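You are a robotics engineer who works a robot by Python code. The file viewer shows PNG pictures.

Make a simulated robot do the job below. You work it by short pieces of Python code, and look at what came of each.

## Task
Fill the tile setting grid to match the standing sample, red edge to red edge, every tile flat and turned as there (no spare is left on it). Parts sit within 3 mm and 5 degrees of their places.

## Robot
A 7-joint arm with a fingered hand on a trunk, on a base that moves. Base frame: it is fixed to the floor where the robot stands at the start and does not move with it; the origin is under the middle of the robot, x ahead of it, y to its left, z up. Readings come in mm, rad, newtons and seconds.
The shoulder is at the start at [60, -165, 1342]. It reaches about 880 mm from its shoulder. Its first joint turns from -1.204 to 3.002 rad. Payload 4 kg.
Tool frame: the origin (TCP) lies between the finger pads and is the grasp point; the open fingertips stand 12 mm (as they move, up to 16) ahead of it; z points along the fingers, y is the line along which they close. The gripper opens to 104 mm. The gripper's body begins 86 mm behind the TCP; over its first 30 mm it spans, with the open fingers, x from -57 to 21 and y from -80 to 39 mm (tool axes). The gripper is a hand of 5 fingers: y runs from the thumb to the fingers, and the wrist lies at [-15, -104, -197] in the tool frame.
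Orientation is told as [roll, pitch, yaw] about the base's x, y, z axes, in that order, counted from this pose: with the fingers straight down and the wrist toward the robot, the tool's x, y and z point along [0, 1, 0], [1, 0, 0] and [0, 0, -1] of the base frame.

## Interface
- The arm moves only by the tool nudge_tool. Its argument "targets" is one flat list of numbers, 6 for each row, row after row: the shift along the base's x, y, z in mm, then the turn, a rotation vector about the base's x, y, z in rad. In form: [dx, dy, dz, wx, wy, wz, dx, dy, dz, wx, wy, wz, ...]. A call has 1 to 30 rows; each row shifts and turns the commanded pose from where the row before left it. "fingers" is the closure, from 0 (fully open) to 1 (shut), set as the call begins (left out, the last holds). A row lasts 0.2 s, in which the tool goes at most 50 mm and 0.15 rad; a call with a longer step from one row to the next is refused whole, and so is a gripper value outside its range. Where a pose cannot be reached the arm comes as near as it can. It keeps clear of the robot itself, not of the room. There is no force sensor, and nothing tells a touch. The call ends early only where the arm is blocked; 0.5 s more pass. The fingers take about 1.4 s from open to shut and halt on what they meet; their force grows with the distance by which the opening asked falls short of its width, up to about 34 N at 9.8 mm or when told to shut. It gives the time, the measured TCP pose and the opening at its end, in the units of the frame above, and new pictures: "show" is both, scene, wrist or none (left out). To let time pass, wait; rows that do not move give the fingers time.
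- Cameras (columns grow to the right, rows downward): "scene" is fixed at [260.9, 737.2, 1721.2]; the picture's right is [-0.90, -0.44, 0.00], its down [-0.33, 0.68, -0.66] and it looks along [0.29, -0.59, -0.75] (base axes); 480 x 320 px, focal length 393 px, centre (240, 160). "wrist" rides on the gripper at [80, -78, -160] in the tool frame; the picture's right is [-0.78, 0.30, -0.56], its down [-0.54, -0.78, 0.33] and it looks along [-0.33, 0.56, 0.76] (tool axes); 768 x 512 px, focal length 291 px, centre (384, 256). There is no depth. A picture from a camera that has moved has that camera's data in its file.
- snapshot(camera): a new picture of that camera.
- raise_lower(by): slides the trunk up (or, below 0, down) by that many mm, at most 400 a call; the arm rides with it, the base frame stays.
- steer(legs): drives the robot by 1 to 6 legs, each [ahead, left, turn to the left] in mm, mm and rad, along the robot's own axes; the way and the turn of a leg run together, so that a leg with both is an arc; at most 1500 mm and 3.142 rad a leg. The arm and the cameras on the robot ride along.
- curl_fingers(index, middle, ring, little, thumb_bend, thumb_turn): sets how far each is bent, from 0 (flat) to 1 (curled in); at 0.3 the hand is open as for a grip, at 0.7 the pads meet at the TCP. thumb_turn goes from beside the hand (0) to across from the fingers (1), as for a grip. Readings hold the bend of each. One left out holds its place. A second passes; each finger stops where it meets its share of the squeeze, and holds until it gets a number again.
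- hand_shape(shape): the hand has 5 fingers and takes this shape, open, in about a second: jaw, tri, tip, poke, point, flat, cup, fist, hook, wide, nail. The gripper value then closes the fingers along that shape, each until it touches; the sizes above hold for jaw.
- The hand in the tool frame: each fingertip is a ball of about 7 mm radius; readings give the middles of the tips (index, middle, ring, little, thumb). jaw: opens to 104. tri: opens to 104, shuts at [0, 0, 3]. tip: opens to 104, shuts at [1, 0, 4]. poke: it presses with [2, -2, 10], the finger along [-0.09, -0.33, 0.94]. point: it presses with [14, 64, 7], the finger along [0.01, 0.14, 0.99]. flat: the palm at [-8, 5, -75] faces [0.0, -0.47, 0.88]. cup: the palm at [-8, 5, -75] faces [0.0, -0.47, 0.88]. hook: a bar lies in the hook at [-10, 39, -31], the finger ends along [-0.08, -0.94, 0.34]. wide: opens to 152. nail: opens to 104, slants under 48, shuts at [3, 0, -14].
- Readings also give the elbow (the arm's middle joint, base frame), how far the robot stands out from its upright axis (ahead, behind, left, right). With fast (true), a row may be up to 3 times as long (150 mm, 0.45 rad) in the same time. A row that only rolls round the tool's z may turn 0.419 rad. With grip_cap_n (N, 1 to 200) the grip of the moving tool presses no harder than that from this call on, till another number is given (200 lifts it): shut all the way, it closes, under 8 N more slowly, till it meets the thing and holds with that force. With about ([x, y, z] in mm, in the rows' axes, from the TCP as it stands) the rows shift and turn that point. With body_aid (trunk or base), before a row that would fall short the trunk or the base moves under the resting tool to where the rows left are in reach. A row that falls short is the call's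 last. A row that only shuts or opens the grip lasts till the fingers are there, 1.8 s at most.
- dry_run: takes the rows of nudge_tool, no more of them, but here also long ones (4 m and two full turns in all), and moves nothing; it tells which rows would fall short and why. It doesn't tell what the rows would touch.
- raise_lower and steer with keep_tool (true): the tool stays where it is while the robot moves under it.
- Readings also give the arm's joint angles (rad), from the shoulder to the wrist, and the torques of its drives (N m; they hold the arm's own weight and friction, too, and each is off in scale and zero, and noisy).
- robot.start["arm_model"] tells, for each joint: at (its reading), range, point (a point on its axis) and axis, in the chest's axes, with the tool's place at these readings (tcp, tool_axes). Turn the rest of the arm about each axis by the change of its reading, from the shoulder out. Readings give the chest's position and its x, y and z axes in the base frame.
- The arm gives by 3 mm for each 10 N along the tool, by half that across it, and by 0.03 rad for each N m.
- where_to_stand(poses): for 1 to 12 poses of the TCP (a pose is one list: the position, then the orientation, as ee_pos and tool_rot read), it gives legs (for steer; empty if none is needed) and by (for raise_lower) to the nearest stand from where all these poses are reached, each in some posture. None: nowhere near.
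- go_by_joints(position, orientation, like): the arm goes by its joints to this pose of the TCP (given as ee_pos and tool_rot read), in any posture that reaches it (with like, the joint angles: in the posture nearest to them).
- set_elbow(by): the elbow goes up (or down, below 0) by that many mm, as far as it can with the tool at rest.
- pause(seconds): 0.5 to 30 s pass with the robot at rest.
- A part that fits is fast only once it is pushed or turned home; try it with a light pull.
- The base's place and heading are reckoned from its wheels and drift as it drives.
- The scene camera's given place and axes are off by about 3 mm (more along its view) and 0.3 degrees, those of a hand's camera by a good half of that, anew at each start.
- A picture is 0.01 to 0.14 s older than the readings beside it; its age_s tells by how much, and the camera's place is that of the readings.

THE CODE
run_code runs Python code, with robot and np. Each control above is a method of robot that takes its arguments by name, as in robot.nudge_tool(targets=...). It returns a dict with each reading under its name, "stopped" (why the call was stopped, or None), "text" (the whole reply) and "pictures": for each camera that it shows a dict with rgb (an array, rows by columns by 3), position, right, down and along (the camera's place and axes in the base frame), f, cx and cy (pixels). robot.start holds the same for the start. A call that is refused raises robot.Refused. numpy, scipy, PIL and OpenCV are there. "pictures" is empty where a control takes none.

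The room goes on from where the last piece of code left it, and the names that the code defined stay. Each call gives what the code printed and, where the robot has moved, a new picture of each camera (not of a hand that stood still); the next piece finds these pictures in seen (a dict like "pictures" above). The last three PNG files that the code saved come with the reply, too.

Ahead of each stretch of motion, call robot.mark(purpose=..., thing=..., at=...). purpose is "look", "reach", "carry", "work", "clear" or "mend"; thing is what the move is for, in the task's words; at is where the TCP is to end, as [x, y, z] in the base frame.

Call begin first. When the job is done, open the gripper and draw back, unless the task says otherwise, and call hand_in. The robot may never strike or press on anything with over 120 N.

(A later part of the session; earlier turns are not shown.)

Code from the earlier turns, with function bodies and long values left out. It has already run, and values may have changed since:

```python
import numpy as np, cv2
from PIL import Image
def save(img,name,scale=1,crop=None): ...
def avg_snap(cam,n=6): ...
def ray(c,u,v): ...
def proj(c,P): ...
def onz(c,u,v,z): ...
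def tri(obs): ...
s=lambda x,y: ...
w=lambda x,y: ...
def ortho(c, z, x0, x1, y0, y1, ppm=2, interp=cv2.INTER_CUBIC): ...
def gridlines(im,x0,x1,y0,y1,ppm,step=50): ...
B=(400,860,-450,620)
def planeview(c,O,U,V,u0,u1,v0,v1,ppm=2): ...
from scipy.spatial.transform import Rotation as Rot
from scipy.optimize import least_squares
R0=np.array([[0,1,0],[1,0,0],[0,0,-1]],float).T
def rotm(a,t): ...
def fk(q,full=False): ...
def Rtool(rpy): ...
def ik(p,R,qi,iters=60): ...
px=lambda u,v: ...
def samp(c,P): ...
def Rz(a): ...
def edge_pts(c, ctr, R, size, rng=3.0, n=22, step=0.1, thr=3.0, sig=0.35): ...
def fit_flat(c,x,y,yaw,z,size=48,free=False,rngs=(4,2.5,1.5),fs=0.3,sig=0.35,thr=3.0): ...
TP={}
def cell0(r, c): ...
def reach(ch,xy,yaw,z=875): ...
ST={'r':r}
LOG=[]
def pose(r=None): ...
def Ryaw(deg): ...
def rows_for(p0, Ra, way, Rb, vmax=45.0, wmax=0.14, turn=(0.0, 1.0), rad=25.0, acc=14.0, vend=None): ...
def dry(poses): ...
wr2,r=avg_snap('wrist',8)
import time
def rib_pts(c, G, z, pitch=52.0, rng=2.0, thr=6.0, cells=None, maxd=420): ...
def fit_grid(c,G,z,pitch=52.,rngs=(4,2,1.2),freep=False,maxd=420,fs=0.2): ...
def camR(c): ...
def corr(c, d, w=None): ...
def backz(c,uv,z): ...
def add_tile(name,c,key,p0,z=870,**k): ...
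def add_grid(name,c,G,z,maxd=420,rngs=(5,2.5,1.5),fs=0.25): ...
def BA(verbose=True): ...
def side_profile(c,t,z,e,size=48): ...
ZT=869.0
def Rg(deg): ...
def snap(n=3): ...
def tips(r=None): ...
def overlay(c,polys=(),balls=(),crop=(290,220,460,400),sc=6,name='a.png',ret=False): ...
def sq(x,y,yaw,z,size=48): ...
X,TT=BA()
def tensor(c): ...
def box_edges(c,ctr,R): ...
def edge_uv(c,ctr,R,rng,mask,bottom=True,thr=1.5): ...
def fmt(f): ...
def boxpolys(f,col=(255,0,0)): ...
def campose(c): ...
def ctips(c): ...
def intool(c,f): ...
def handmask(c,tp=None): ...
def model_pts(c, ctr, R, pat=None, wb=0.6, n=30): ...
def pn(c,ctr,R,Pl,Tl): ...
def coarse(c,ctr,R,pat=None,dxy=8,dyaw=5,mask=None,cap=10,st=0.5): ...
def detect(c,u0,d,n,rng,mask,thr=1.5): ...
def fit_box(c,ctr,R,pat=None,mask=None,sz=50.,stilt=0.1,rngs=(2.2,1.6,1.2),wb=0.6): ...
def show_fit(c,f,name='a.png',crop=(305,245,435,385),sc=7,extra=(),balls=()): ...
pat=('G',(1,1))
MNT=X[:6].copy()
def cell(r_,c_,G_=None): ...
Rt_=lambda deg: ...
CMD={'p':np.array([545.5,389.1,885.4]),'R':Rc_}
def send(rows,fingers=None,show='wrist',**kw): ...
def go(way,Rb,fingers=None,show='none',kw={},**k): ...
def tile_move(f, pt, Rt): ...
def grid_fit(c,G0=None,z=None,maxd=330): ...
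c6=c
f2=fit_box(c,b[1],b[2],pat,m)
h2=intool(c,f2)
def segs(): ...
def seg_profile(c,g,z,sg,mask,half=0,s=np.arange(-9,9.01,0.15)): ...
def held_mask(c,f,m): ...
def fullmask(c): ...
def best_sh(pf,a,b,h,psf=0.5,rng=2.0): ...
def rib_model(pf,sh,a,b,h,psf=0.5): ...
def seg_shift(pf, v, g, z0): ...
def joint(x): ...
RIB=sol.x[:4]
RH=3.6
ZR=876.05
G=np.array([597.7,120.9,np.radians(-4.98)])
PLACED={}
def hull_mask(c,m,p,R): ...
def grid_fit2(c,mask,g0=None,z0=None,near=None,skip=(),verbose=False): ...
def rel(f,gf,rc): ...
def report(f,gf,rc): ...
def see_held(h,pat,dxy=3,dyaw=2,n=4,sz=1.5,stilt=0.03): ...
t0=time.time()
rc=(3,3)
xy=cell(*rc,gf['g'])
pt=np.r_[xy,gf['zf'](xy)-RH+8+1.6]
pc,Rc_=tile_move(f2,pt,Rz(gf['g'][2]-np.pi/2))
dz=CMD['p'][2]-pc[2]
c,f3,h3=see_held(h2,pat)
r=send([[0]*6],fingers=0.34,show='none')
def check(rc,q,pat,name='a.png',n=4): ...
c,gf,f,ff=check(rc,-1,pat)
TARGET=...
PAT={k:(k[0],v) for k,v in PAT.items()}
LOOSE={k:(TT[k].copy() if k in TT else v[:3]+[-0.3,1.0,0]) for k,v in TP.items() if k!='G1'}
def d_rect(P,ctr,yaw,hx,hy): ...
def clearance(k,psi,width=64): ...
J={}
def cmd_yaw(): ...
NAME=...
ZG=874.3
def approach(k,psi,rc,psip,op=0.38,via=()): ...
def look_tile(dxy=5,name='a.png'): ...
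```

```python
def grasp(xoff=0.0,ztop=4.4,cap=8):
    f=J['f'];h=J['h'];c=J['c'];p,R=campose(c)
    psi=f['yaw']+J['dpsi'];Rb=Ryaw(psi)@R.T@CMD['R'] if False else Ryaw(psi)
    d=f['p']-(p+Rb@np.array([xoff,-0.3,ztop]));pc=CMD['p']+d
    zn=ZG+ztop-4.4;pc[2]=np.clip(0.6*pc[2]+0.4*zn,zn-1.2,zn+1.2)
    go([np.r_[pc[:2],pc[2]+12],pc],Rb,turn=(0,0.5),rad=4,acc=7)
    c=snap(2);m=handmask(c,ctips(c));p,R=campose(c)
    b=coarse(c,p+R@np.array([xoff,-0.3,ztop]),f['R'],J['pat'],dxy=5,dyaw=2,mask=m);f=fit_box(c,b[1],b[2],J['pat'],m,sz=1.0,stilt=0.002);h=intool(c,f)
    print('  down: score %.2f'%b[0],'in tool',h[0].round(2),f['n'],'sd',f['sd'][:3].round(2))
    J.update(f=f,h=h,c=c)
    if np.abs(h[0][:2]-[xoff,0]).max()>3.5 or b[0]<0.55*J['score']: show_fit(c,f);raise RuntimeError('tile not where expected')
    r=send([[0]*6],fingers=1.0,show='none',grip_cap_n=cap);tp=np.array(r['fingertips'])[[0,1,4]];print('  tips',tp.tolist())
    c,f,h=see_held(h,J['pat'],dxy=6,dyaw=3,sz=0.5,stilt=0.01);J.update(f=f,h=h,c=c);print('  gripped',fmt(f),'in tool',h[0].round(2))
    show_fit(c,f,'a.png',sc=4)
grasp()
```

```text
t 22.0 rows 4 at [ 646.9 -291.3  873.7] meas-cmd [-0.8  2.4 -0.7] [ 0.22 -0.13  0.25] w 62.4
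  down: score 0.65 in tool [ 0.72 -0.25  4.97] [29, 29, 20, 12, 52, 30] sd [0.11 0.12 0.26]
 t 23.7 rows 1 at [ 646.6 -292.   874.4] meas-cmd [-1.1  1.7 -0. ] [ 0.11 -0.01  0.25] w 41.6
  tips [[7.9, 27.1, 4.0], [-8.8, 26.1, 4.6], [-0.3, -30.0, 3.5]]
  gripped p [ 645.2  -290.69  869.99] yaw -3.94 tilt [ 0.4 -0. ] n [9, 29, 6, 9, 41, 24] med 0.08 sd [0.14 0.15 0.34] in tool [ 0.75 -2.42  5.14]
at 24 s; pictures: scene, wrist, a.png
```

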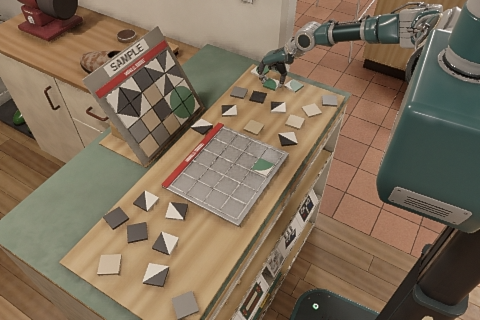

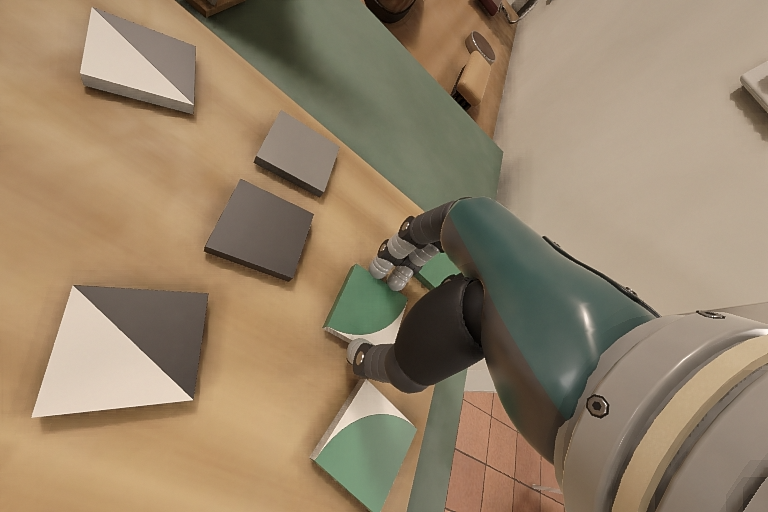

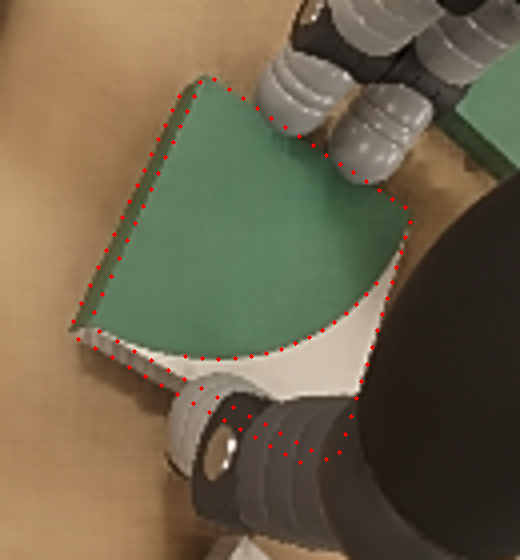

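```python
c=snap(8)
im=overlay(c,boxpolys(J['f']),ctips(c),crop=(315,245,425,385),sc=8,ret=True);im2=overlay(c,[],[],crop=(315,245,425,385),sc=8,ret=True)
Image.fromarray(np.hstack([im,im2])).save('a.png')
s3,_=avg_snap('scene',4);save(s3['rgb'],'b.png',16,(245,45,305,100))
print(ST['r']['text'])
```

```text
time: 23.7
ee_pos: [646.6, -292.0, 874.4]
tool_rot: [0.002, 0.0, -0.05]
width: 41.6
shape: tri
bend: [0.54, 0.55, 0.99, 1.0, 0.54, 1.0]
fingertips: [[7.9, 27.1, 4.0], [-8.8, 26.1, 4.6], [-23.7, -6.4, -61.4], [-35.9, -7.2, -66.8], [-0.3, -30.0, 3.5]]
joint angles: [0.321, 1.148, -0.648, 1.201, 1.349, -0.52, -0.11]
joint torques: [10.44, 13.51, 5.54, 0.73, 0.05, 0.45, -0.17]
elbow: [252.1, -247.1, 1204.0]
joints allow a turn about the tool's z of: [0.0, 0.0]
trunk travel left (down, up): [-837.0, 73.0]
robot x, y, heading: [130.6, 224.2, -0.001]
stands out: [580.0, 240.0, 240.0, 579.0]
chest position: [130.2, 218.5, 1342.0]
chest axes: [[1.0, -0.0006, -0.0015], [0.0006, 1.0, 0.0041], [0.0015, -0.0041, 1.0]]
at 24 s; pictures: a.png, b.png
```

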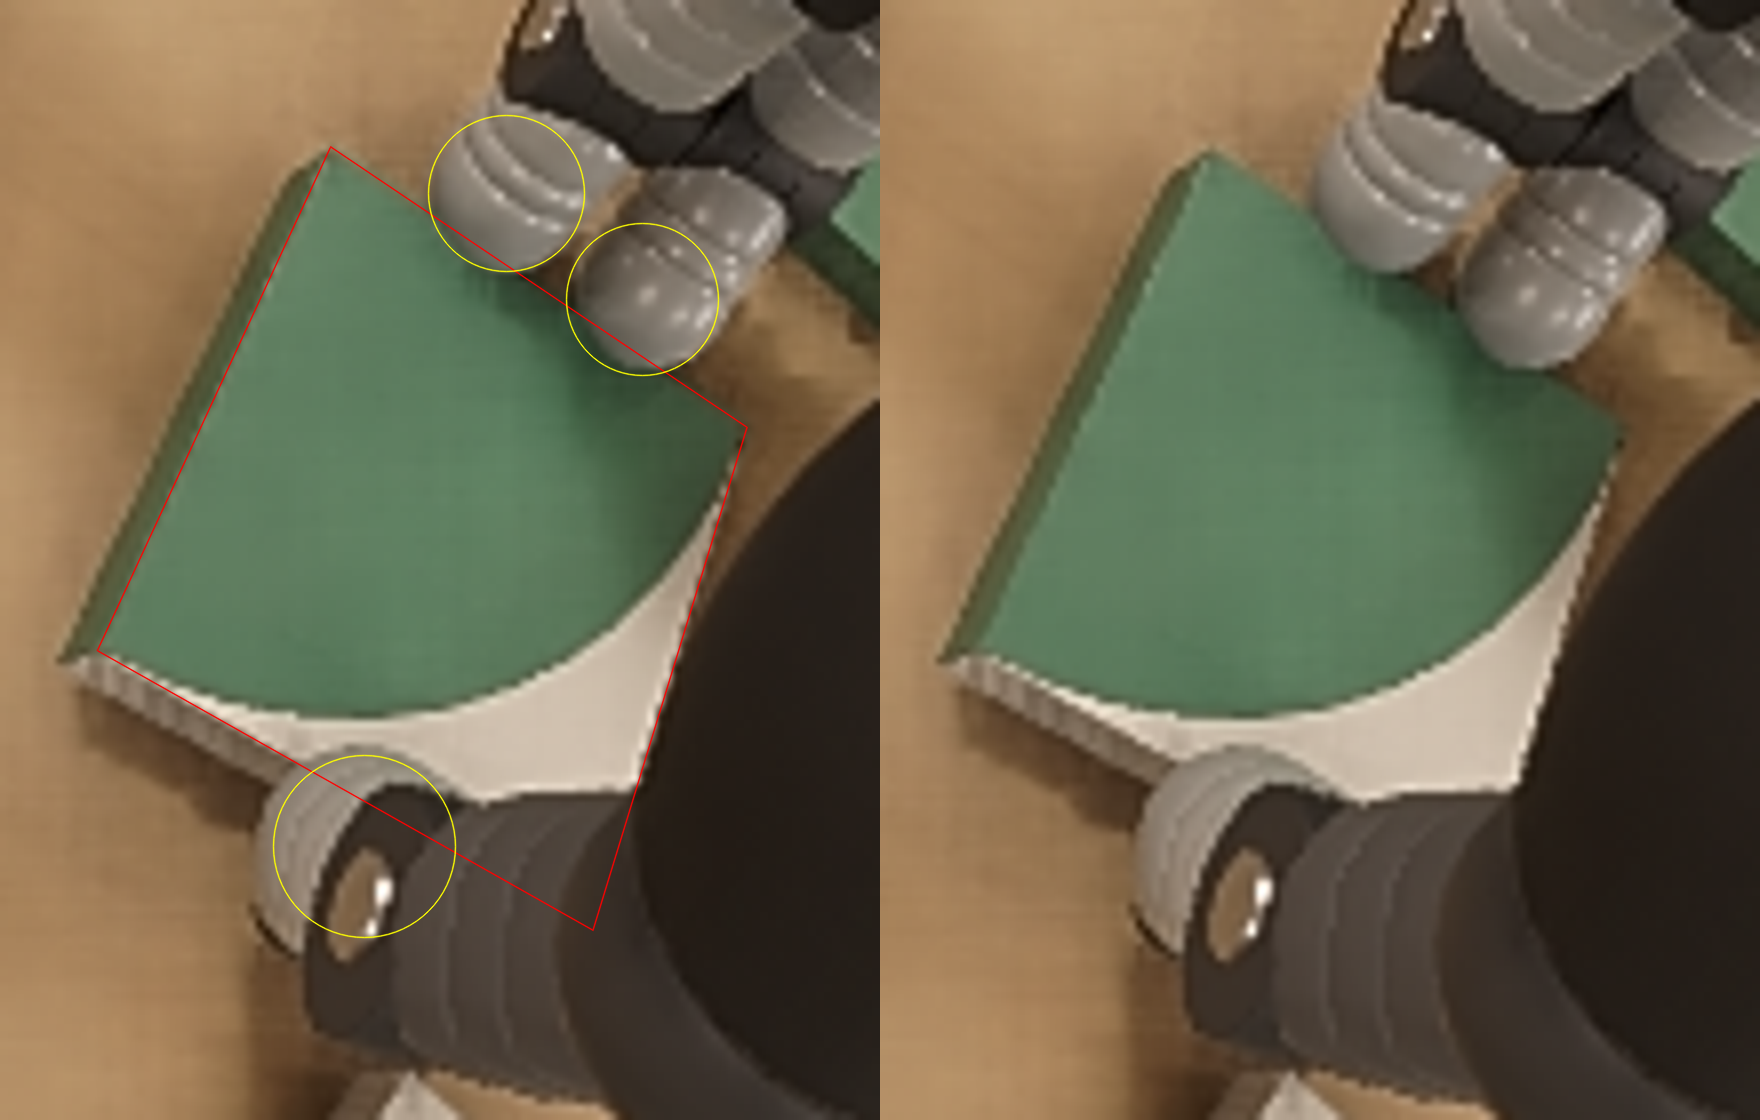

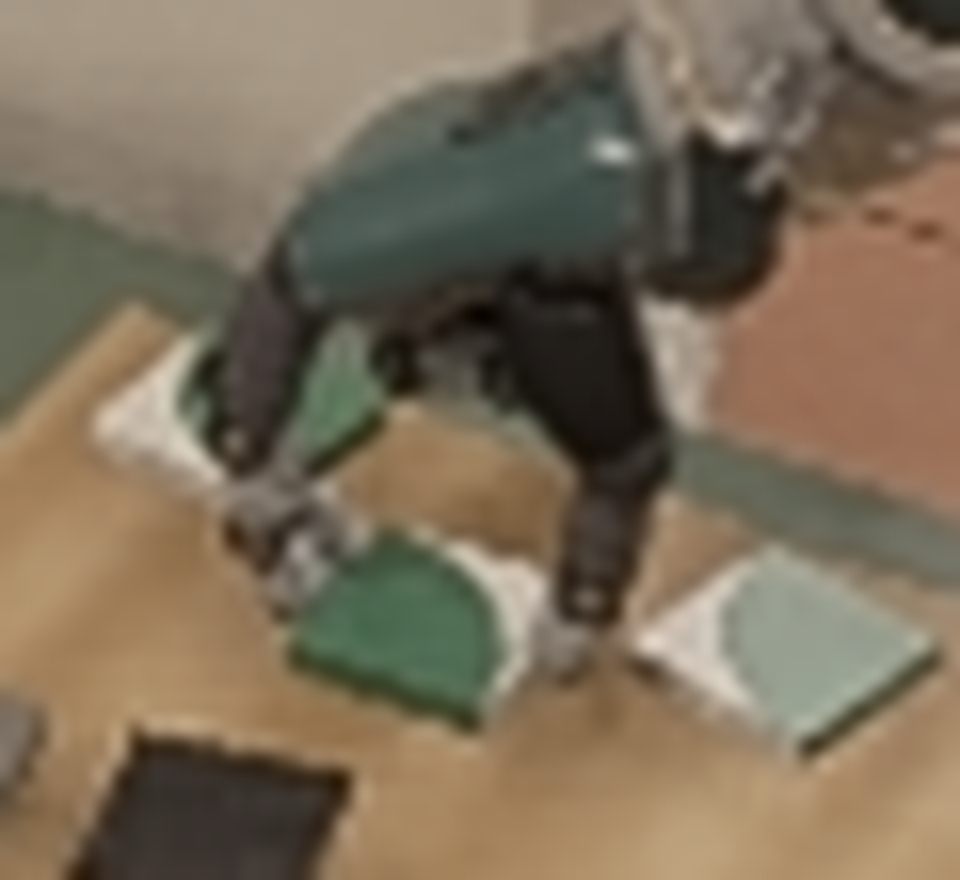

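```python
BIAS=np.zeros(3)
def held_look(name='a.png',dxy=3,dyaw=2,sz=1.0,stilt=0.03):
    rc=J['rc'];c,f,h=see_held(J['h'],J['pat'],dxy=dxy,dyaw=dyaw,sz=sz,stilt=stilt)
    gf=grid_fit2(c,held_mask(c,f,fullmask(c)));report(f,gf,rc);print('  in tool',h[0].round(2),'change',(h[0]-J['h'][0]).round(2))
    J.update(c=c,f=f,h=h,gf=gf);xy=cell(*rc,gf['g'])
    if name: show_fit(c,f,name,extra=[(sq(*xy,gf['g'][2],gf['zf'](xy),52),(0,0,255))],crop=(295,235,445,385),sc=5)
def carry(hh=11.5,via=(),lift=30):
    rc=J['rc'];h=J['h'];Rt=Rz(G[2]+J['q']*np.pi/2)
    Rb=Rt@h[1].T
    pt=np.r_[cell(*rc),ZR-RH+8+hh]+BIAS;pc=pt-Rb@h[0]
    robot.mark(purpose="carry",thing=J['name'],at=[float(pc[0]),float(pc[1]),float(pc[2]-hh+2)])
    p=CMD['p'];d=pc-p;d[2]=0;L=np.linalg.norm(d);d/=L
    go([p+[0,0,lift+8]]+[np.array(v,float) for v in via]+[pc-d*min(25,.3*L)+[0,0,15],pc],Rb,turn=(0.09,0.93),vmax=42,acc=11)
    held_look()
def lower(hb=1.8,name='a.png'):
    rc=J['rc'];gf=J['gf'];xy=cell(*rc,gf['g']);pt=np.r_[xy,gf['zf'](xy)-RH+8+hb]
    Rt=Rz(gf['g'][2]+J['q']*np.pi/2);f=J['f'];p,R=campose(J['c'])
    D=Rt@f['R'].T;pc=CMD['p']+(pt+D@(p-f['p'])-p);Rb=D@CMD['R']
    print('  delta',(pc-CMD['p']).round(2),np.degrees(Rot.from_matrix(D).as_rotvec()).round(2));dz=CMD['p'][2]-pc[2]
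    assert np.linalg.norm((pc-CMD['p'])[:2])<5 and -1<dz<16
    go([pc+[0,0,dz*0.75],pc],Rb,turn=(0,0.4),rad=1.2,vmax=3.5,acc=3)
    held_look(name,sz=0.6)
carry()
```

```text
t 27.5 rows 13 at [512.6  24.3 897.8] meas-cmd [-0.7  1.2  0.7] [-0.05  0.29 -0.04] w 0.0
  grid [598.6  121.95] -4.95 z 876.96 n (30, 2, 32) sd [0.07 0.03 0.08] | tile off [-6.64  4.03] above floor 10.89 yaw 0.08 tilt [0.1 4.3] n [2, 9, 22, 0, 47, 2] med 0.21 sd [0.27 0.28 0.81]
  in tool [ 2.97 -6.69  5.24] change [ 2.22 -4.27  0.1 ]
at 28 s; pictures: scene, wrist, a.png
```

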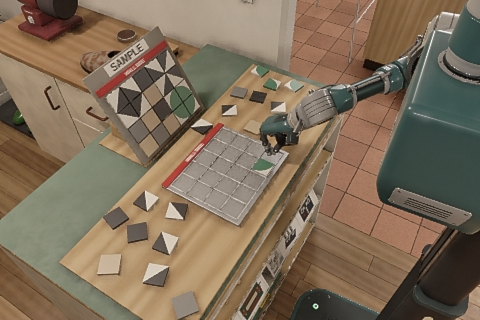

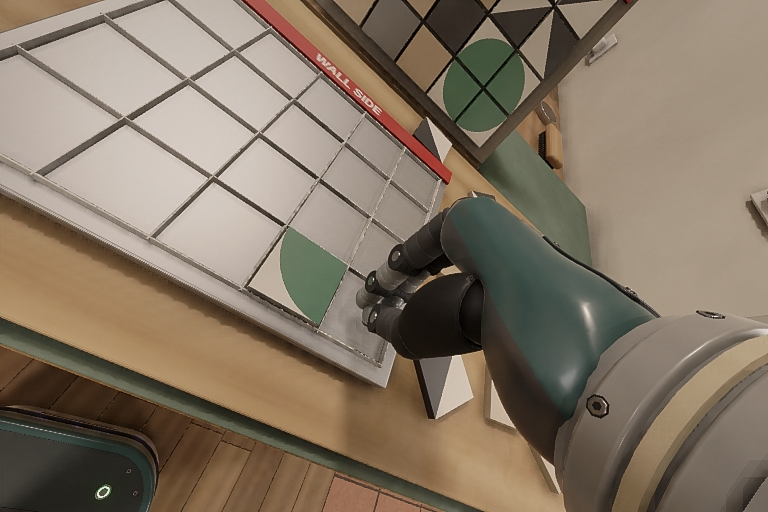

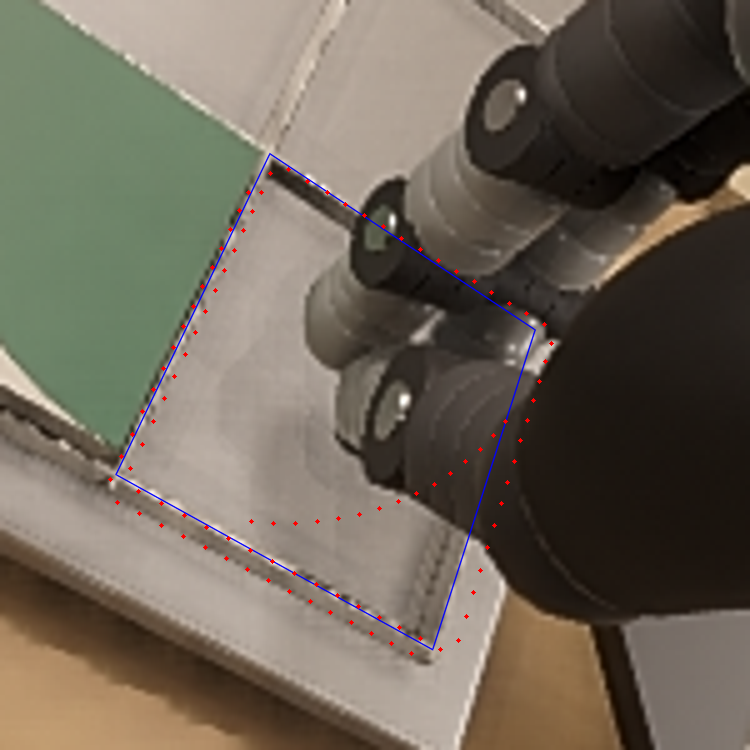

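```python
def scene_map(name='b.png',n=4):
    s_,_=avg_snap('scene',n);o=ortho(s_,871,*B,ppm=1.6).copy()
    for k,p in LOOSE.items():
        cs=p[:2]+[0.5,-1]+(np.array([[1,1],[1,-1],[-1,-1],[-1,1]])*24)@Rz(p[2])[:2,:2].T
        cv2.polylines(o,[np.int32(np.stack([(620-cs[:,1])*1.6,(860-cs[:,0])*1.6],1)*16)],True,(255,0,0),1,cv2.LINE_AA,4)
    Image.fromarray(o).save(name);return s_
s_=scene_map()
save(s_['rgb'],'a.png',10,(220,50,350,150))
```

```text
at 28 s; pictures: b.png, a.png
```

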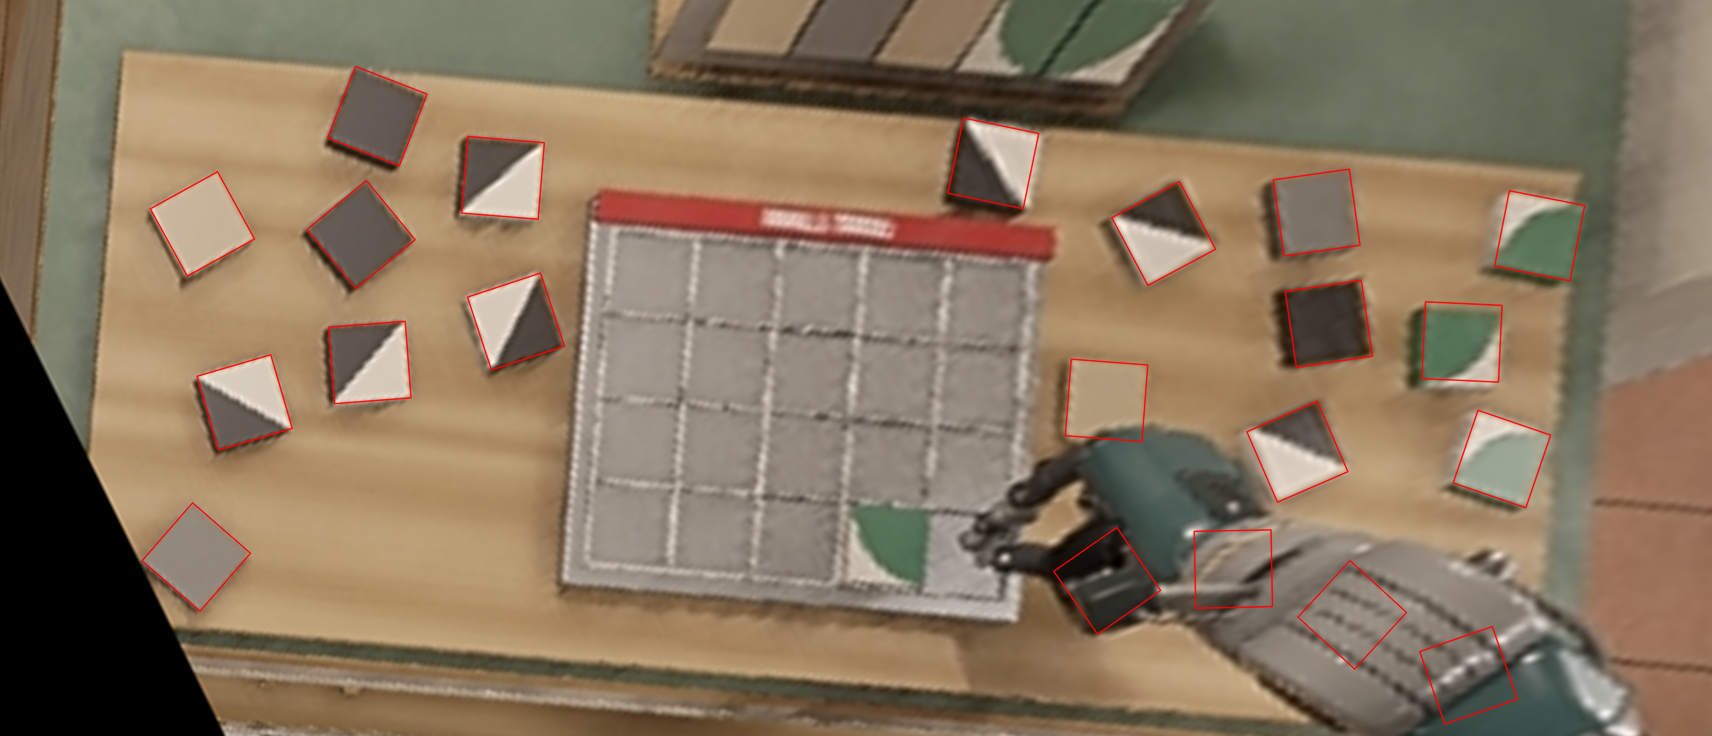

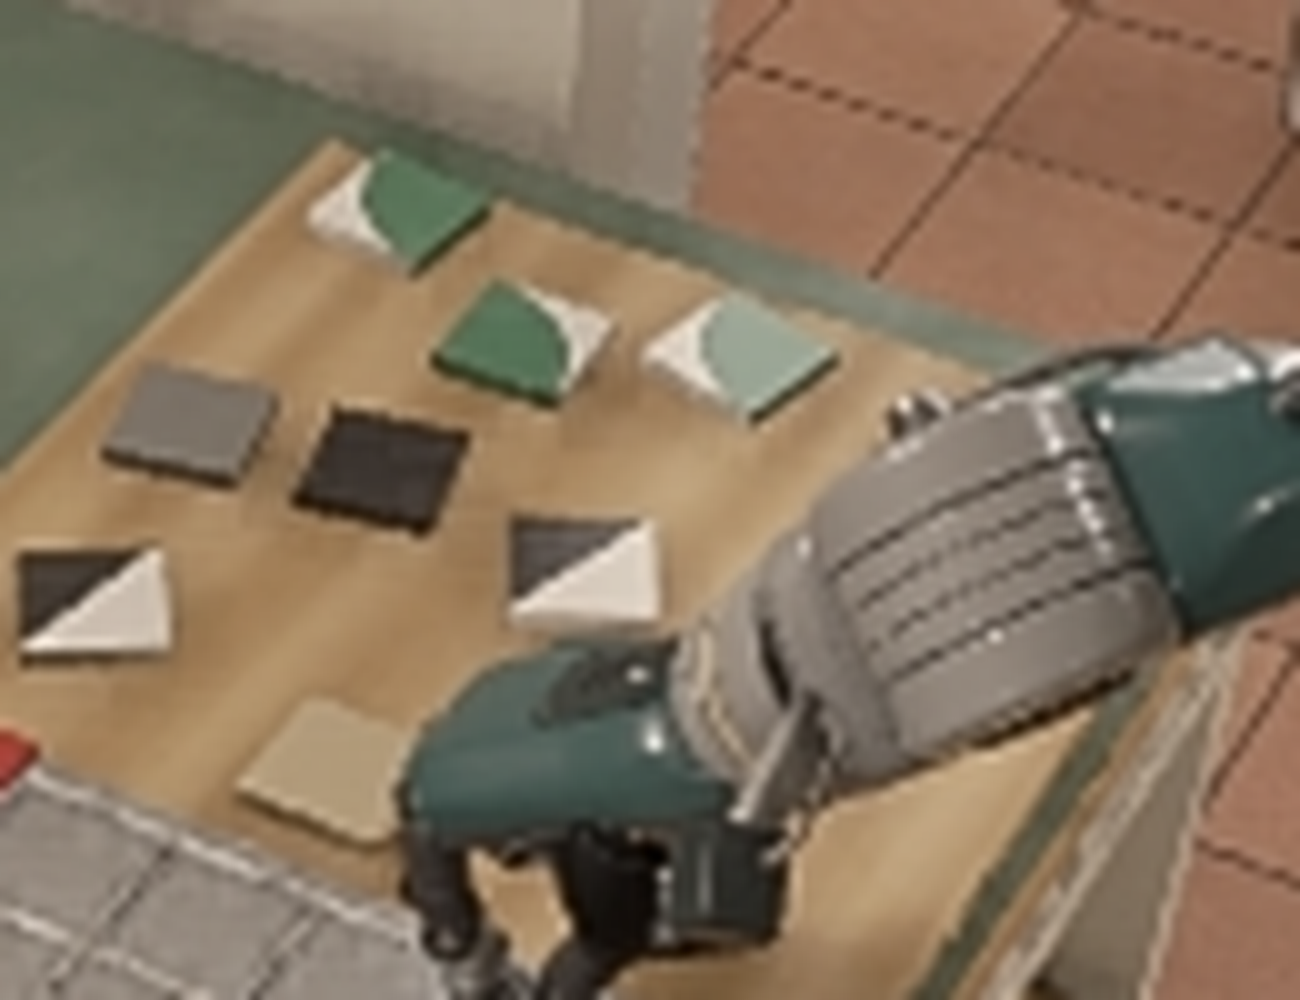

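```python
for i,(xy,yw) in [(1,((547,390),-17.9)),(2,((548,389.2),-17.8)),(3,((545.6,383.5),-17.4))]:
    raw=LOG[i]['pictures']['wrist'];c=corr(raw,MNT);c['raw']=raw
    p,R=campose(c);tp=p+np.array(LOG[i]['fingertips'])[[0,1,4]]@R.T;m=handmask(c,tp)
    b=coarse(c,np.r_[xy,ZT],Rz(np.radians(yw)),('G',(1,1)),dxy=3,dyaw=2,mask=m);f=fit_box(c,b[1],b[2],('G',(1,1)),m,sz=10,stilt=0.002)
    h=intool(c,f);print(i,fmt(f),'in tool',h[0].round(2),'tip centres above tile top',(tp[:,2]-f['p'][2]).round(1),'tcp above tile top',(p[2]-f['p'][2]).round(1))
# mount check with the fingertips: fit circles to the free-standing tips
def tipfit(c,ctr,ang):
    u=proj(c,ctr);dep=(ctr-c['position'])@c['along'];r0=7*c['f']/dep
    for it in range(3):
        a=np.radians(ang);n=np.c_[np.cos(a),np.sin(a)];d=np.c_[-n[:,1],n[:,0]]
        uv,s_=detect(c,u+n*r0,d,n,2.5 if it==0 else 1.5,None);k=s_>3
        sol=least_squares(lambda v:np.linalg.norm(uv[k]-v[:2],axis=1)-v[2],[*u,r0],loss='cauchy',f_scale=.3);u,r0=sol.x[:2],sol.x[2]
    return (u-proj(c,ctr))*dep/c['f'],r0*dep/c['f']
raw=wr2;c=corr(raw,MNT);c['raw']=raw;p,R=campose(c);tp=p+np.array(LOG[0]['fingertips'])[[0,1,4]]@R.T
print(tipfit(c,tp[0],np.arange(60,210,6)),tipfit(c,tp[1],np.arange(50,200,6)),tipfit(c,tp[2],np.arange(150,270,6)))
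for r_ in LOG[-5:]:print(r_['time'],r_['width'],r_['bend'],r_['fingertips'])
```

```text
1 p [546.83 389.49 869.13] yaw -17.80 tilt [-0. -0.] n [30, 11, 25, 25, 58, 30] med 0.09 sd [0.18 0.11 0.3 ] in tool [ 2.54 10.15  6.3 ] tip centres above tile top [4.1 3.5 1.9] tcp above tile top 5.9
2 p [548.07 388.76 869.03] yaw -17.80 tilt [-0. -0.] n [8, 30, 27, 21, 48, 30] med 0.07 sd [0.17 0.12 0.32] in tool [-0.81 -1.09  4.24] tip centres above tile top [1.3 1.1 0.5] tcp above tile top 4.3
3 p [545.9  383.38 867.84] yaw -17.22 tilt [ 0. -0.] n [5, 12, 26, 15, 43, 29] med 0.08 sd [0.21 0.13 0.42] in tool [-1.49 -4.71  3.64] tip centres above tile top [0.3 0.5 0.9] tcp above tile top 3.7
(array([0.37451337, 0.71358258]), np.float64(6.5754755414560035)) (array([0.47537295, 0.30258521]), np.float64(6.893184005566819)) (array([0.0699187 , 1.51758819]), np.float64(8.946168219408632))
17.3 68.6 [0.44, 0.44, 0.95, 0.97, 0.44, 0.99] [[8.9, 41.1, 3.9], [-7.9, 40.5, 4.1], [-25.0, -7.0, -56.6], [-36.6, -7.9, -62.4], [0.2, -43.2, 2.7]]
21.0 62.4 [0.46, 0.46, 0.95, 0.96, 0.46, 0.99] [[9.2, 38.8, 4.3], [-7.6, 38.1, 4.5], [-24.6, -7.1, -54.8], [-36.1, -8.1, -61.3], [-0.4, -39.7, 2.9]]
22.0 62.4 [0.46, 0.46, 0.95, 0.96, 0.46, 0.99] [[9.2, 38.8, 4.3], [-7.6, 38.1, 4.5], [-24.6, -7.1, -54.8], [-36.1, -8.1, -61.3], [-0.4, -39.7, 2.9]]
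23.7 41.6 [0.54, 0.55, 0.99, 1.0, 0.54, 1.0] [[7.9, 27.1, 4.0], [-8.8, 26.1, 4.6], [-23.7, -6.4, -61.4], [-35.9, -7.2, -66.8], [-0.3, -30.0, 3.5]]
27.5 0.0 [0.71, 0.71, 1.0, 1.0, 0.71, 1.0] [[9.5, 1.7, 3.6], [-9.6, 1.4, 2.7], [-25.0, -4.9, -66.2], [-36.9, -5.2, -70.7], [-0.6, -4.9, 2.6]]
at 28 s; pictures: none, as the robot has not moved
```

```python
LOOSE['G3']=np.array([644.4,-291.6,np.radians(-3.9)])
_mark=robot.mark
def approach(k,psi,rc,psip,op=0.41,via=(),purpose='reach',name='a.png'):
    t=LOOSE[k];ty=np.degrees(t[2]);psi=ty+np.round((psi-ty)/90)*90
    q=int(np.round((ty+psip-psi-np.degrees(G[2]))/90))
    if k in PAT: assert (k[0],tuple(np.round(Rz(q*np.pi/2)[:2,:2]@PAT[k][1]).astype(int)))==TARGET[rc],'wrong turn'
    else: assert TARGET[rc]==k[0]
    assert rc not in PLACED
    J.clear();J.update(k=k,psi=psi,rc=rc,q=q,pat=PAT.get(k),name=NAME[k[0]],dpsi=psi-ty)
    print(k,'psi %.1f q %d'%(psi,q),clearance(k,psi,102*(1-op)+1))
    robot.mark(purpose=purpose,thing=J['name'],at=[float(t[0]),float(t[1]),873.])
    hov=np.r_[t[:2],894];p=CMD['p'];d=hov-p;d[2]=0;L=np.linalg.norm(d);d/=L
    way=[np.r_[p[:2],max(p[2]+24,912)]]+[np.array(v,float) for v in via]+[np.r_[(hov-d*min(30,L*.3))[:2],913],hov]
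    go(way,Ryaw(psi),fingers=op,turn=(0.07,0.93),vmax=46,acc=13)
    return look_tile(name=name)
def down(xoff=0.0,ztop=3.0):
    f=J['f'];c=J['c'];p,R=campose(c)
    psi=f['yaw']+J['dpsi'];Rb=Ryaw(psi)
    d=f['p']-(p+Rb@np.array([xoff,-0.3,ztop]));pc=CMD['p']+d
    zn=869.6+ztop;print('  z by picture %.2f'%pc[2]);pc[2]=np.clip(0.6*pc[2]+0.4*zn,zn-1.2,zn+1.2)
    go([np.r_[pc[:2],pc[2]+12],pc],Rb,turn=(0,0.5),rad=4,acc=6)
    c=snap(3);m=handmask(c,ctips(c));p,R=campose(c)
    b=coarse(c,p+R@np.array([xoff,-0.3,ztop]),f['R'],J['pat'],dxy=5,dyaw=2,mask=m);f=fit_box(c,b[1],b[2],J['pat'],m,sz=1.0,stilt=0.002);h=intool(c,f)
    print('  down: score %.2f'%b[0],'in tool',h[0].round(2),f['n'],'sd',f['sd'][:3].round(2),'cmd z %.2f'%CMD['p'][2])
    J.update(f=f,h=h,c=c)
    if np.abs(h[0][:2]-[xoff,0]).max()>3.5 or b[0]<0.55*J['score']: show_fit(c,f);raise RuntimeError('tile not where expected')
def close(cap=4,name='a.png'):
    r=send([[0]*6],fingers=1.0,show='none',grip_cap_n=cap);print('  tips',r['fingertips'],r['bend'])
    c,f,h=see_held(J['h'],J['pat'],dxy=6,dyaw=3,sz=0.5,stilt=0.01);J.update(f=f,h=h,c=c);print('  gripped',fmt(f),'in tool',h[0].round(2))
    if name: show_fit(c,f,name,sc=4)
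approach('G3',-2.7,(3,4),-5,purpose='mend')
assert np.linalg.norm(J['f']['p'][:2]-LOOSE['G3'][:2])<4
down();close()
```

```text
G3 psi -3.9 q 0 index:G2 22 middle:G2 8 thumb:G4 4
 t 30.7 rows 12 at [ 645.1 -292.1  894.5] meas-cmd [ 0.7 -0.5  0.5] [-0.02 -0.28 -0.11] w 61.3
  score 0.67 p [ 643.29 -290.44  868.28] yaw -2.96 tilt [0. 0.] n [30, 29, 14, 23, 49, 30] med 0.06 sd [0.11 0.12 0.28] moved [-1.1  1.2] in tool [ 1.  -1.7 25.5]
  z by picture 871.52
 t 31.8 rows 4 at [ 640.4 -290.2  871.5] meas-cmd [-2.8  0.3 -0.5] [-0.06  0.   -0.31] w 61.3
  down: score 0.66 in tool [-0.18  1.62  3.51] [30, 29, 22, 7, 53, 30] sd [0.11 0.13 0.27] cmd z 871.95
 t 33.1 rows 1 at [ 640.1 -290.2  871.4] meas-cmd [-3.1  0.3 -0.6] [-0.05  0.12 -0.31] w 43.8
  tips [[8.3, 27.3, 3.9], [-7.8, 28.8, 3.4], [-24.7, -7.5, -57.3], [-35.7, -8.3, -64.3], [-0.3, -31.7, 3.5]] [0.54, 0.54, 0.96, 0.97, 0.52, 1.0]
  gripped p [ 636.25 -290.58  869.69] yaw -1.81 tilt [0.2 0. ] n [12, 30, 5, 3, 40, 24] med 0.08 sd [0.14 0.16 0.34] in tool [-0.59 -3.3   3.5 ]
at 33 s; pictures: scene, wrist, a.png
```

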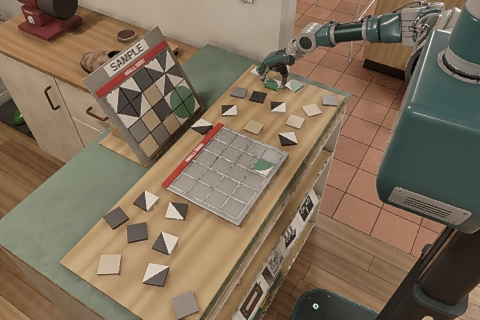

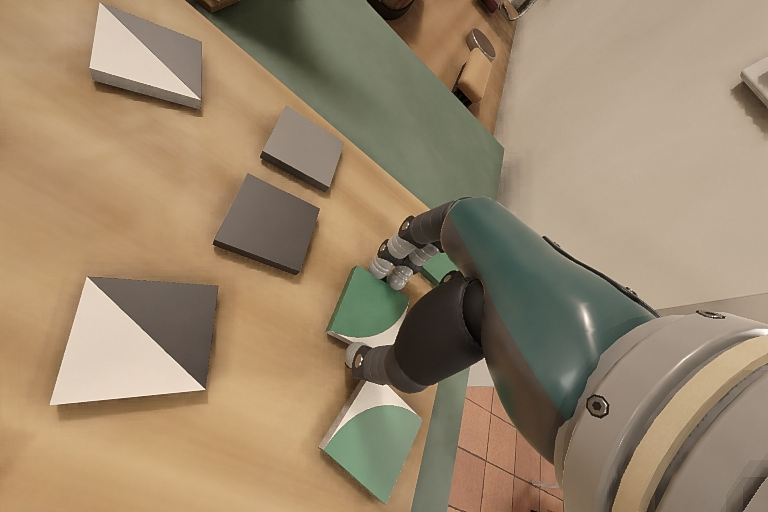

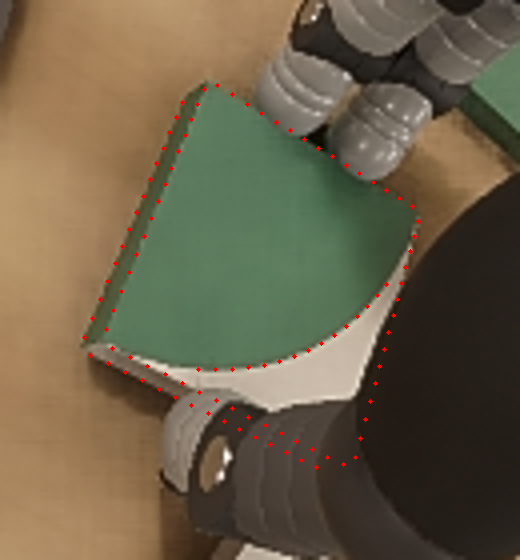

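```python
def lift(dz=14,name='a.png'):
    robot.mark(purpose="carry",thing=J['name'],at=[*map(float,cell(*J['rc'])),886.])
    r=send([[0,0,v*dz/14,0,0,0] for v in (2,6,6)],show='none');print('  tips',r['fingertips'],r['bend'])
    h0=J['h'];c,f,h=see_held(h0,J['pat'],dxy=4,dyaw=3,sz=1.5,stilt=0.03);J.update(f=f,h=h,c=c);print('  lifted',fmt(f),'in tool',h[0].round(2),'change',(h[0]-h0[0]).round(2))
    if name: show_fit(c,f,name,sc=4)
lift()
```

```text
t 34.2 rows 3 at [ 642.4 -289.1  885.7] meas-cmd [-0.8  1.4 -0.3] [-0.05  0.12 -0.31] w 42.7
  tips [[8.4, 27.5, 4.2], [-7.8, 28.8, 3.4], [-23.9, -6.0, -61.6], [-35.9, -7.1, -66.2], [-0.3, -31.7, 3.5]] [0.54, 0.54, 1.0, 1.0, 0.53, 1.0]
  lifted p [ 639.27 -289.78  883.35] yaw -1.19 tilt [1.3 0.8] n [14, 29, 5, 4, 39, 27] med 0.12 sd [0.19 0.23 0.52] in tool [-0.5  -3.03  3.25] change [ 0.09  0.27 -0.25]
at 34 s; pictures: scene, wrist, a.png
```

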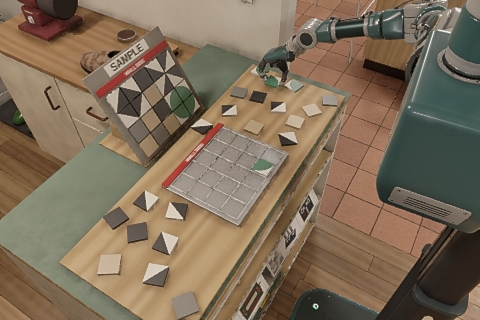

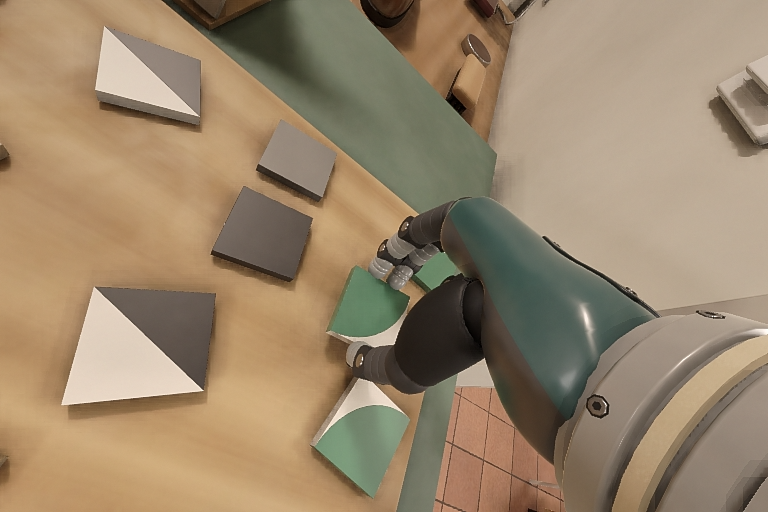

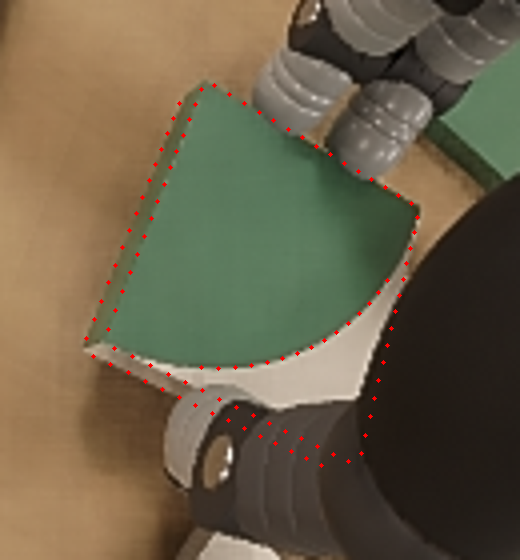

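```python
def carry(hh=11.5,via=(),name='a.png'):
    rc=J['rc'];h=J['h'];Rt=Rz(G[2]+J['q']*np.pi/2)
    Rb=Rt@h[1].T
    pt=np.r_[cell(*rc),ZR-RH+8+hh]+BIAS;pc=pt-Rb@h[0]
    robot.mark(purpose="carry",thing=J['name'],at=[float(pc[0]),float(pc[1]),float(pc[2]-hh+3)])
    p=CMD['p'];d=pc-p;d[2]=0;L=np.linalg.norm(d);d/=L
    r=go([np.r_[p[:2],912]]+[np.array(v,float) for v in via]+[pc-d*min(25,.3*L)+[0,0,15],pc],Rb,turn=(0.06,0.93),vmax=42,acc=11)
    assert r['width']>35,'tile lost'
    held_look(name)
carry()
```

```text
t 37.7 rows 13 at [513.1  24.2 896.1] meas-cmd [-0.9  0.   0.8] [-0.06 -0.07  0.23] w 43.4
  grid [599.23 120.6 ] -4.92 z 877.93 n (22, 2, 25) sd [0.07 0.04 0.14] | tile off [-2.44  1.4 ] above floor 10.78 yaw -0.35 tilt [-0.5  0.8] n [15, 29, 7, 3, 34, 24] med 0.09 sd [0.18 0.22 0.47]
  in tool [-0.39 -3.28  3.72] change [ 0.11 -0.25  0.47]
at 38 s; pictures: scene, wrist, a.png
```

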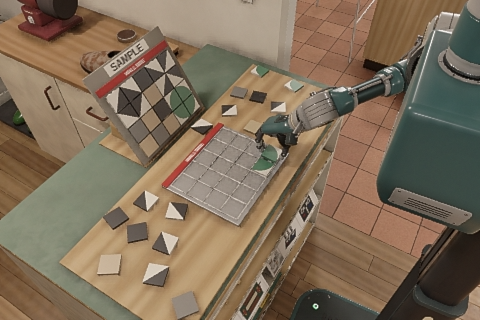

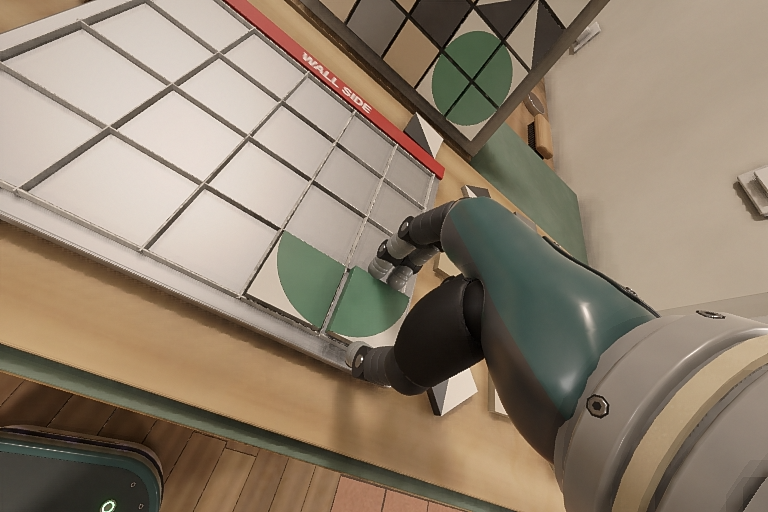

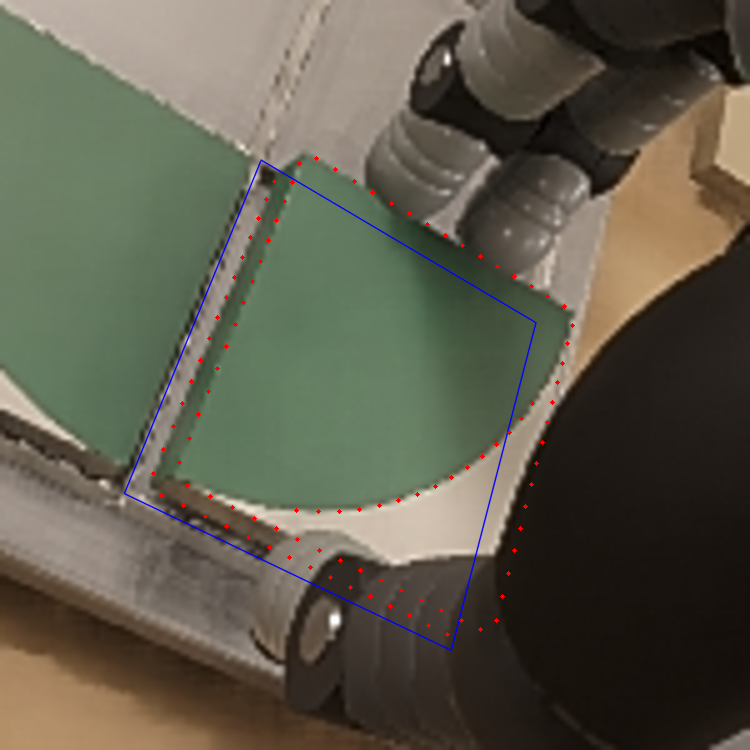

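```python
lower(2.9)
```

```text
delta [ 2.41 -1.75 -7.91] [0.81 0.5  0.35]
 t 38.8 rows 3 at [514.7  22.7 888.9] meas-cmd [-1.7  0.3  1.5] [-0.07 -0.15 -0.11] w 43.4
  grid [597.72 120.5 ] -4.98 z 877.41 n (31, 2, 33) sd [0.07 0.04 0.08] | tile off [0.02 1.99] above floor 4.75 yaw -1.98 tilt [0.7 2.1] n [15, 19, 9, 2, 20, 4] med 0.57 sd [0.2  0.21 0.48]
  in tool [ 1.69 -4.32  2.22] change [ 2.07 -1.04 -1.5 ]
at 39 s; pictures: scene, wrist, a.png
```

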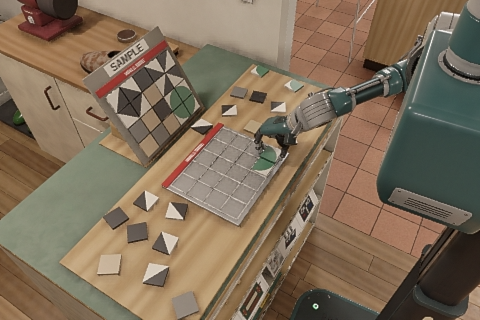

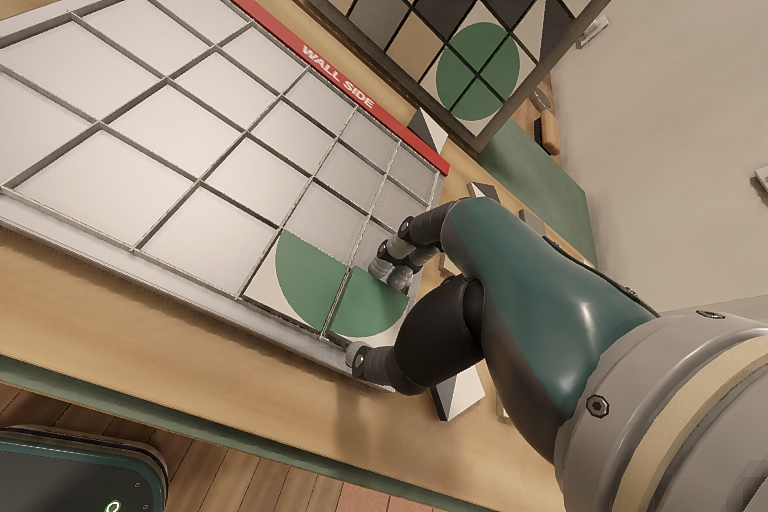

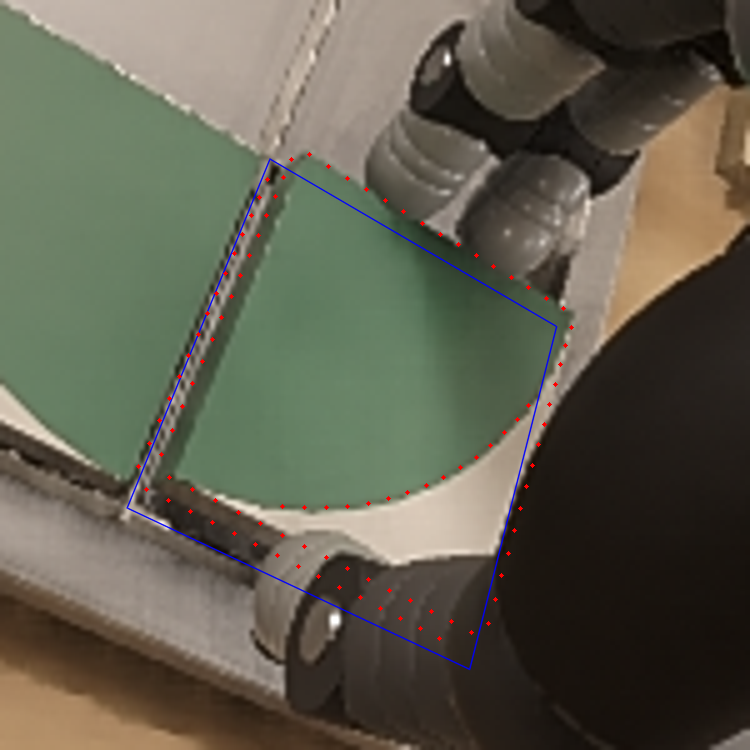

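```python
def quality(f): return sum(f['n'][:4])+0.6*f['n'][4]+1.5*f['n'][5]
def see_held(h,pat,dxy=3,dyaw=2,n=4,sz=1.5,stilt=0.03,c=None):
    c=snap(n) if c is None else c;m=handmask(c,ctips(c));p,R=campose(c)
    f=fit_box(c,p+R@h[0],R@h[1],pat,m,sz=sz,stilt=stilt,rngs=(1.5,1.2,1.2))
    if dxy>0:
        b=coarse(c,p+R@h[0],R@h[1],pat,dxy=dxy,dyaw=dyaw,mask=m);f2=fit_box(c,b[1],b[2],pat,m,sz=sz,stilt=stilt)
        if quality(f2)>1.15*quality(f) or (dxy>4 and quality(f2)>=0.95*quality(f)):f=f2
    return c,f,intool(c,f)
p,R=campose(J['c'])
J['h']=(np.array([-0.39,-3.28,3.72]),R.T@Rz(np.radians(-4.95)))
held_look(sz=0.6,stilt=0.01)
```

```text
grid [597.72 120.5 ] -4.98 z 877.41 n (31, 2, 33) sd [0.07 0.04 0.08] | tile off [1.18 0.13] above floor 3.12 yaw -0.27 tilt [-0.1  0.1] n [13, 29, 7, 3, 38, 24] med 0.15 sd [0.15 0.17 0.37]
  in tool [-0.47 -3.21  3.81] change [-0.08  0.07  0.09]
at 39 s; pictures: a.png
```

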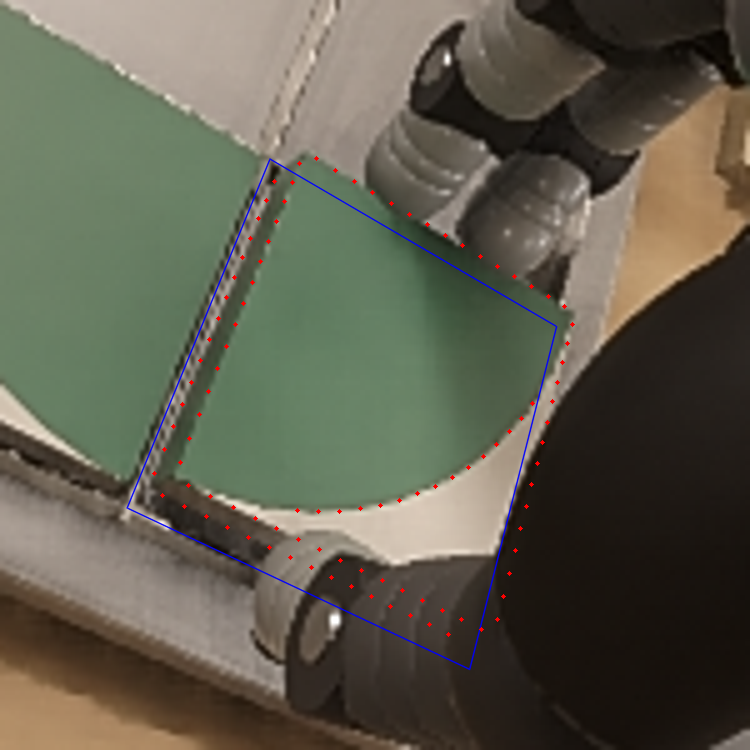

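```python
def check(name='a.png',n=4):
    rc,q,pat=J['rc'],J['q'],J['pat']
    c=snap(n);m=handmask(c,ctips(c))
    gf=grid_fit2(c,fullmask(c),skip=[rc]);xy=cell(*rc,gf['g'])
    p0=np.r_[xy,gf['zf'](xy)-RH+8];R_=Rz(gf['g'][2]+q*np.pi/2)
    ff=fit_box(c,p0,R_,pat,m,sz=0.01,stilt=1e-4,wb=0,rngs=(1.8,1.3,1.2));d,h,dy=rel(ff,gf,rc);print('  seated fit: off',d.round(2),'yaw %.2f med %.2f'%(dy,ff['med']),ff['n'],ff['res'],'grid n',gf['n'])
    u=proj(c,p0).astype(int);crop=(u[0]-70,u[1]-65,u[0]+60,u[1]+65)
    im=show_fit(c,ff,name=None,extra=[(sq(*xy,gf['g'][2],gf['zf'](xy),52),(0,0,255))],crop=crop,sc=5)
    if name: Image.fromarray(np.hstack([im,overlay(c,crop=crop,sc=5,ret=True)])).save(name)
    J.update(cc=c,ff=ff,gfc=gf);return d,dy
def release(op=0.41,name='a.png'):
    robot.mark(purpose="clear",thing=J['name'],at=[float(x) for x in CMD['p']+[0,0,25]])
    r=send([[0]*6],fingers=op,show='none');print('  tips',np.array(r['fingertips'])[[0,1,4]].tolist())
    d,dy=check(name)
    PLACED[J['rc']]=dict(q=J['q'],pat=J['pat'],name=J['k']);LOOSE.pop(J['k'],None)
    return d,dy
release()
```

```text
t 40.3 rows 1 at [515.   24.7 887.3] meas-cmd [-1.4  2.3 -0.1] [-0.07 -0.15 -0.11] w 61.2
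  tips [[8.7, 37.6, 3.7], [-8.6, 37.6, 4.4], [-0.1, -38.7, 2.5]]
  seated fit: off [ 0.09 -0.1 ] yaw 0.35 med 0.09 [24, 30, 13, 6, 0, 30] [-0.09, -0.03, -0.14, -0.24, None, 0.01] grid n (31, 2, 33)
at 40 s; pictures: scene, wrist, a.png
```

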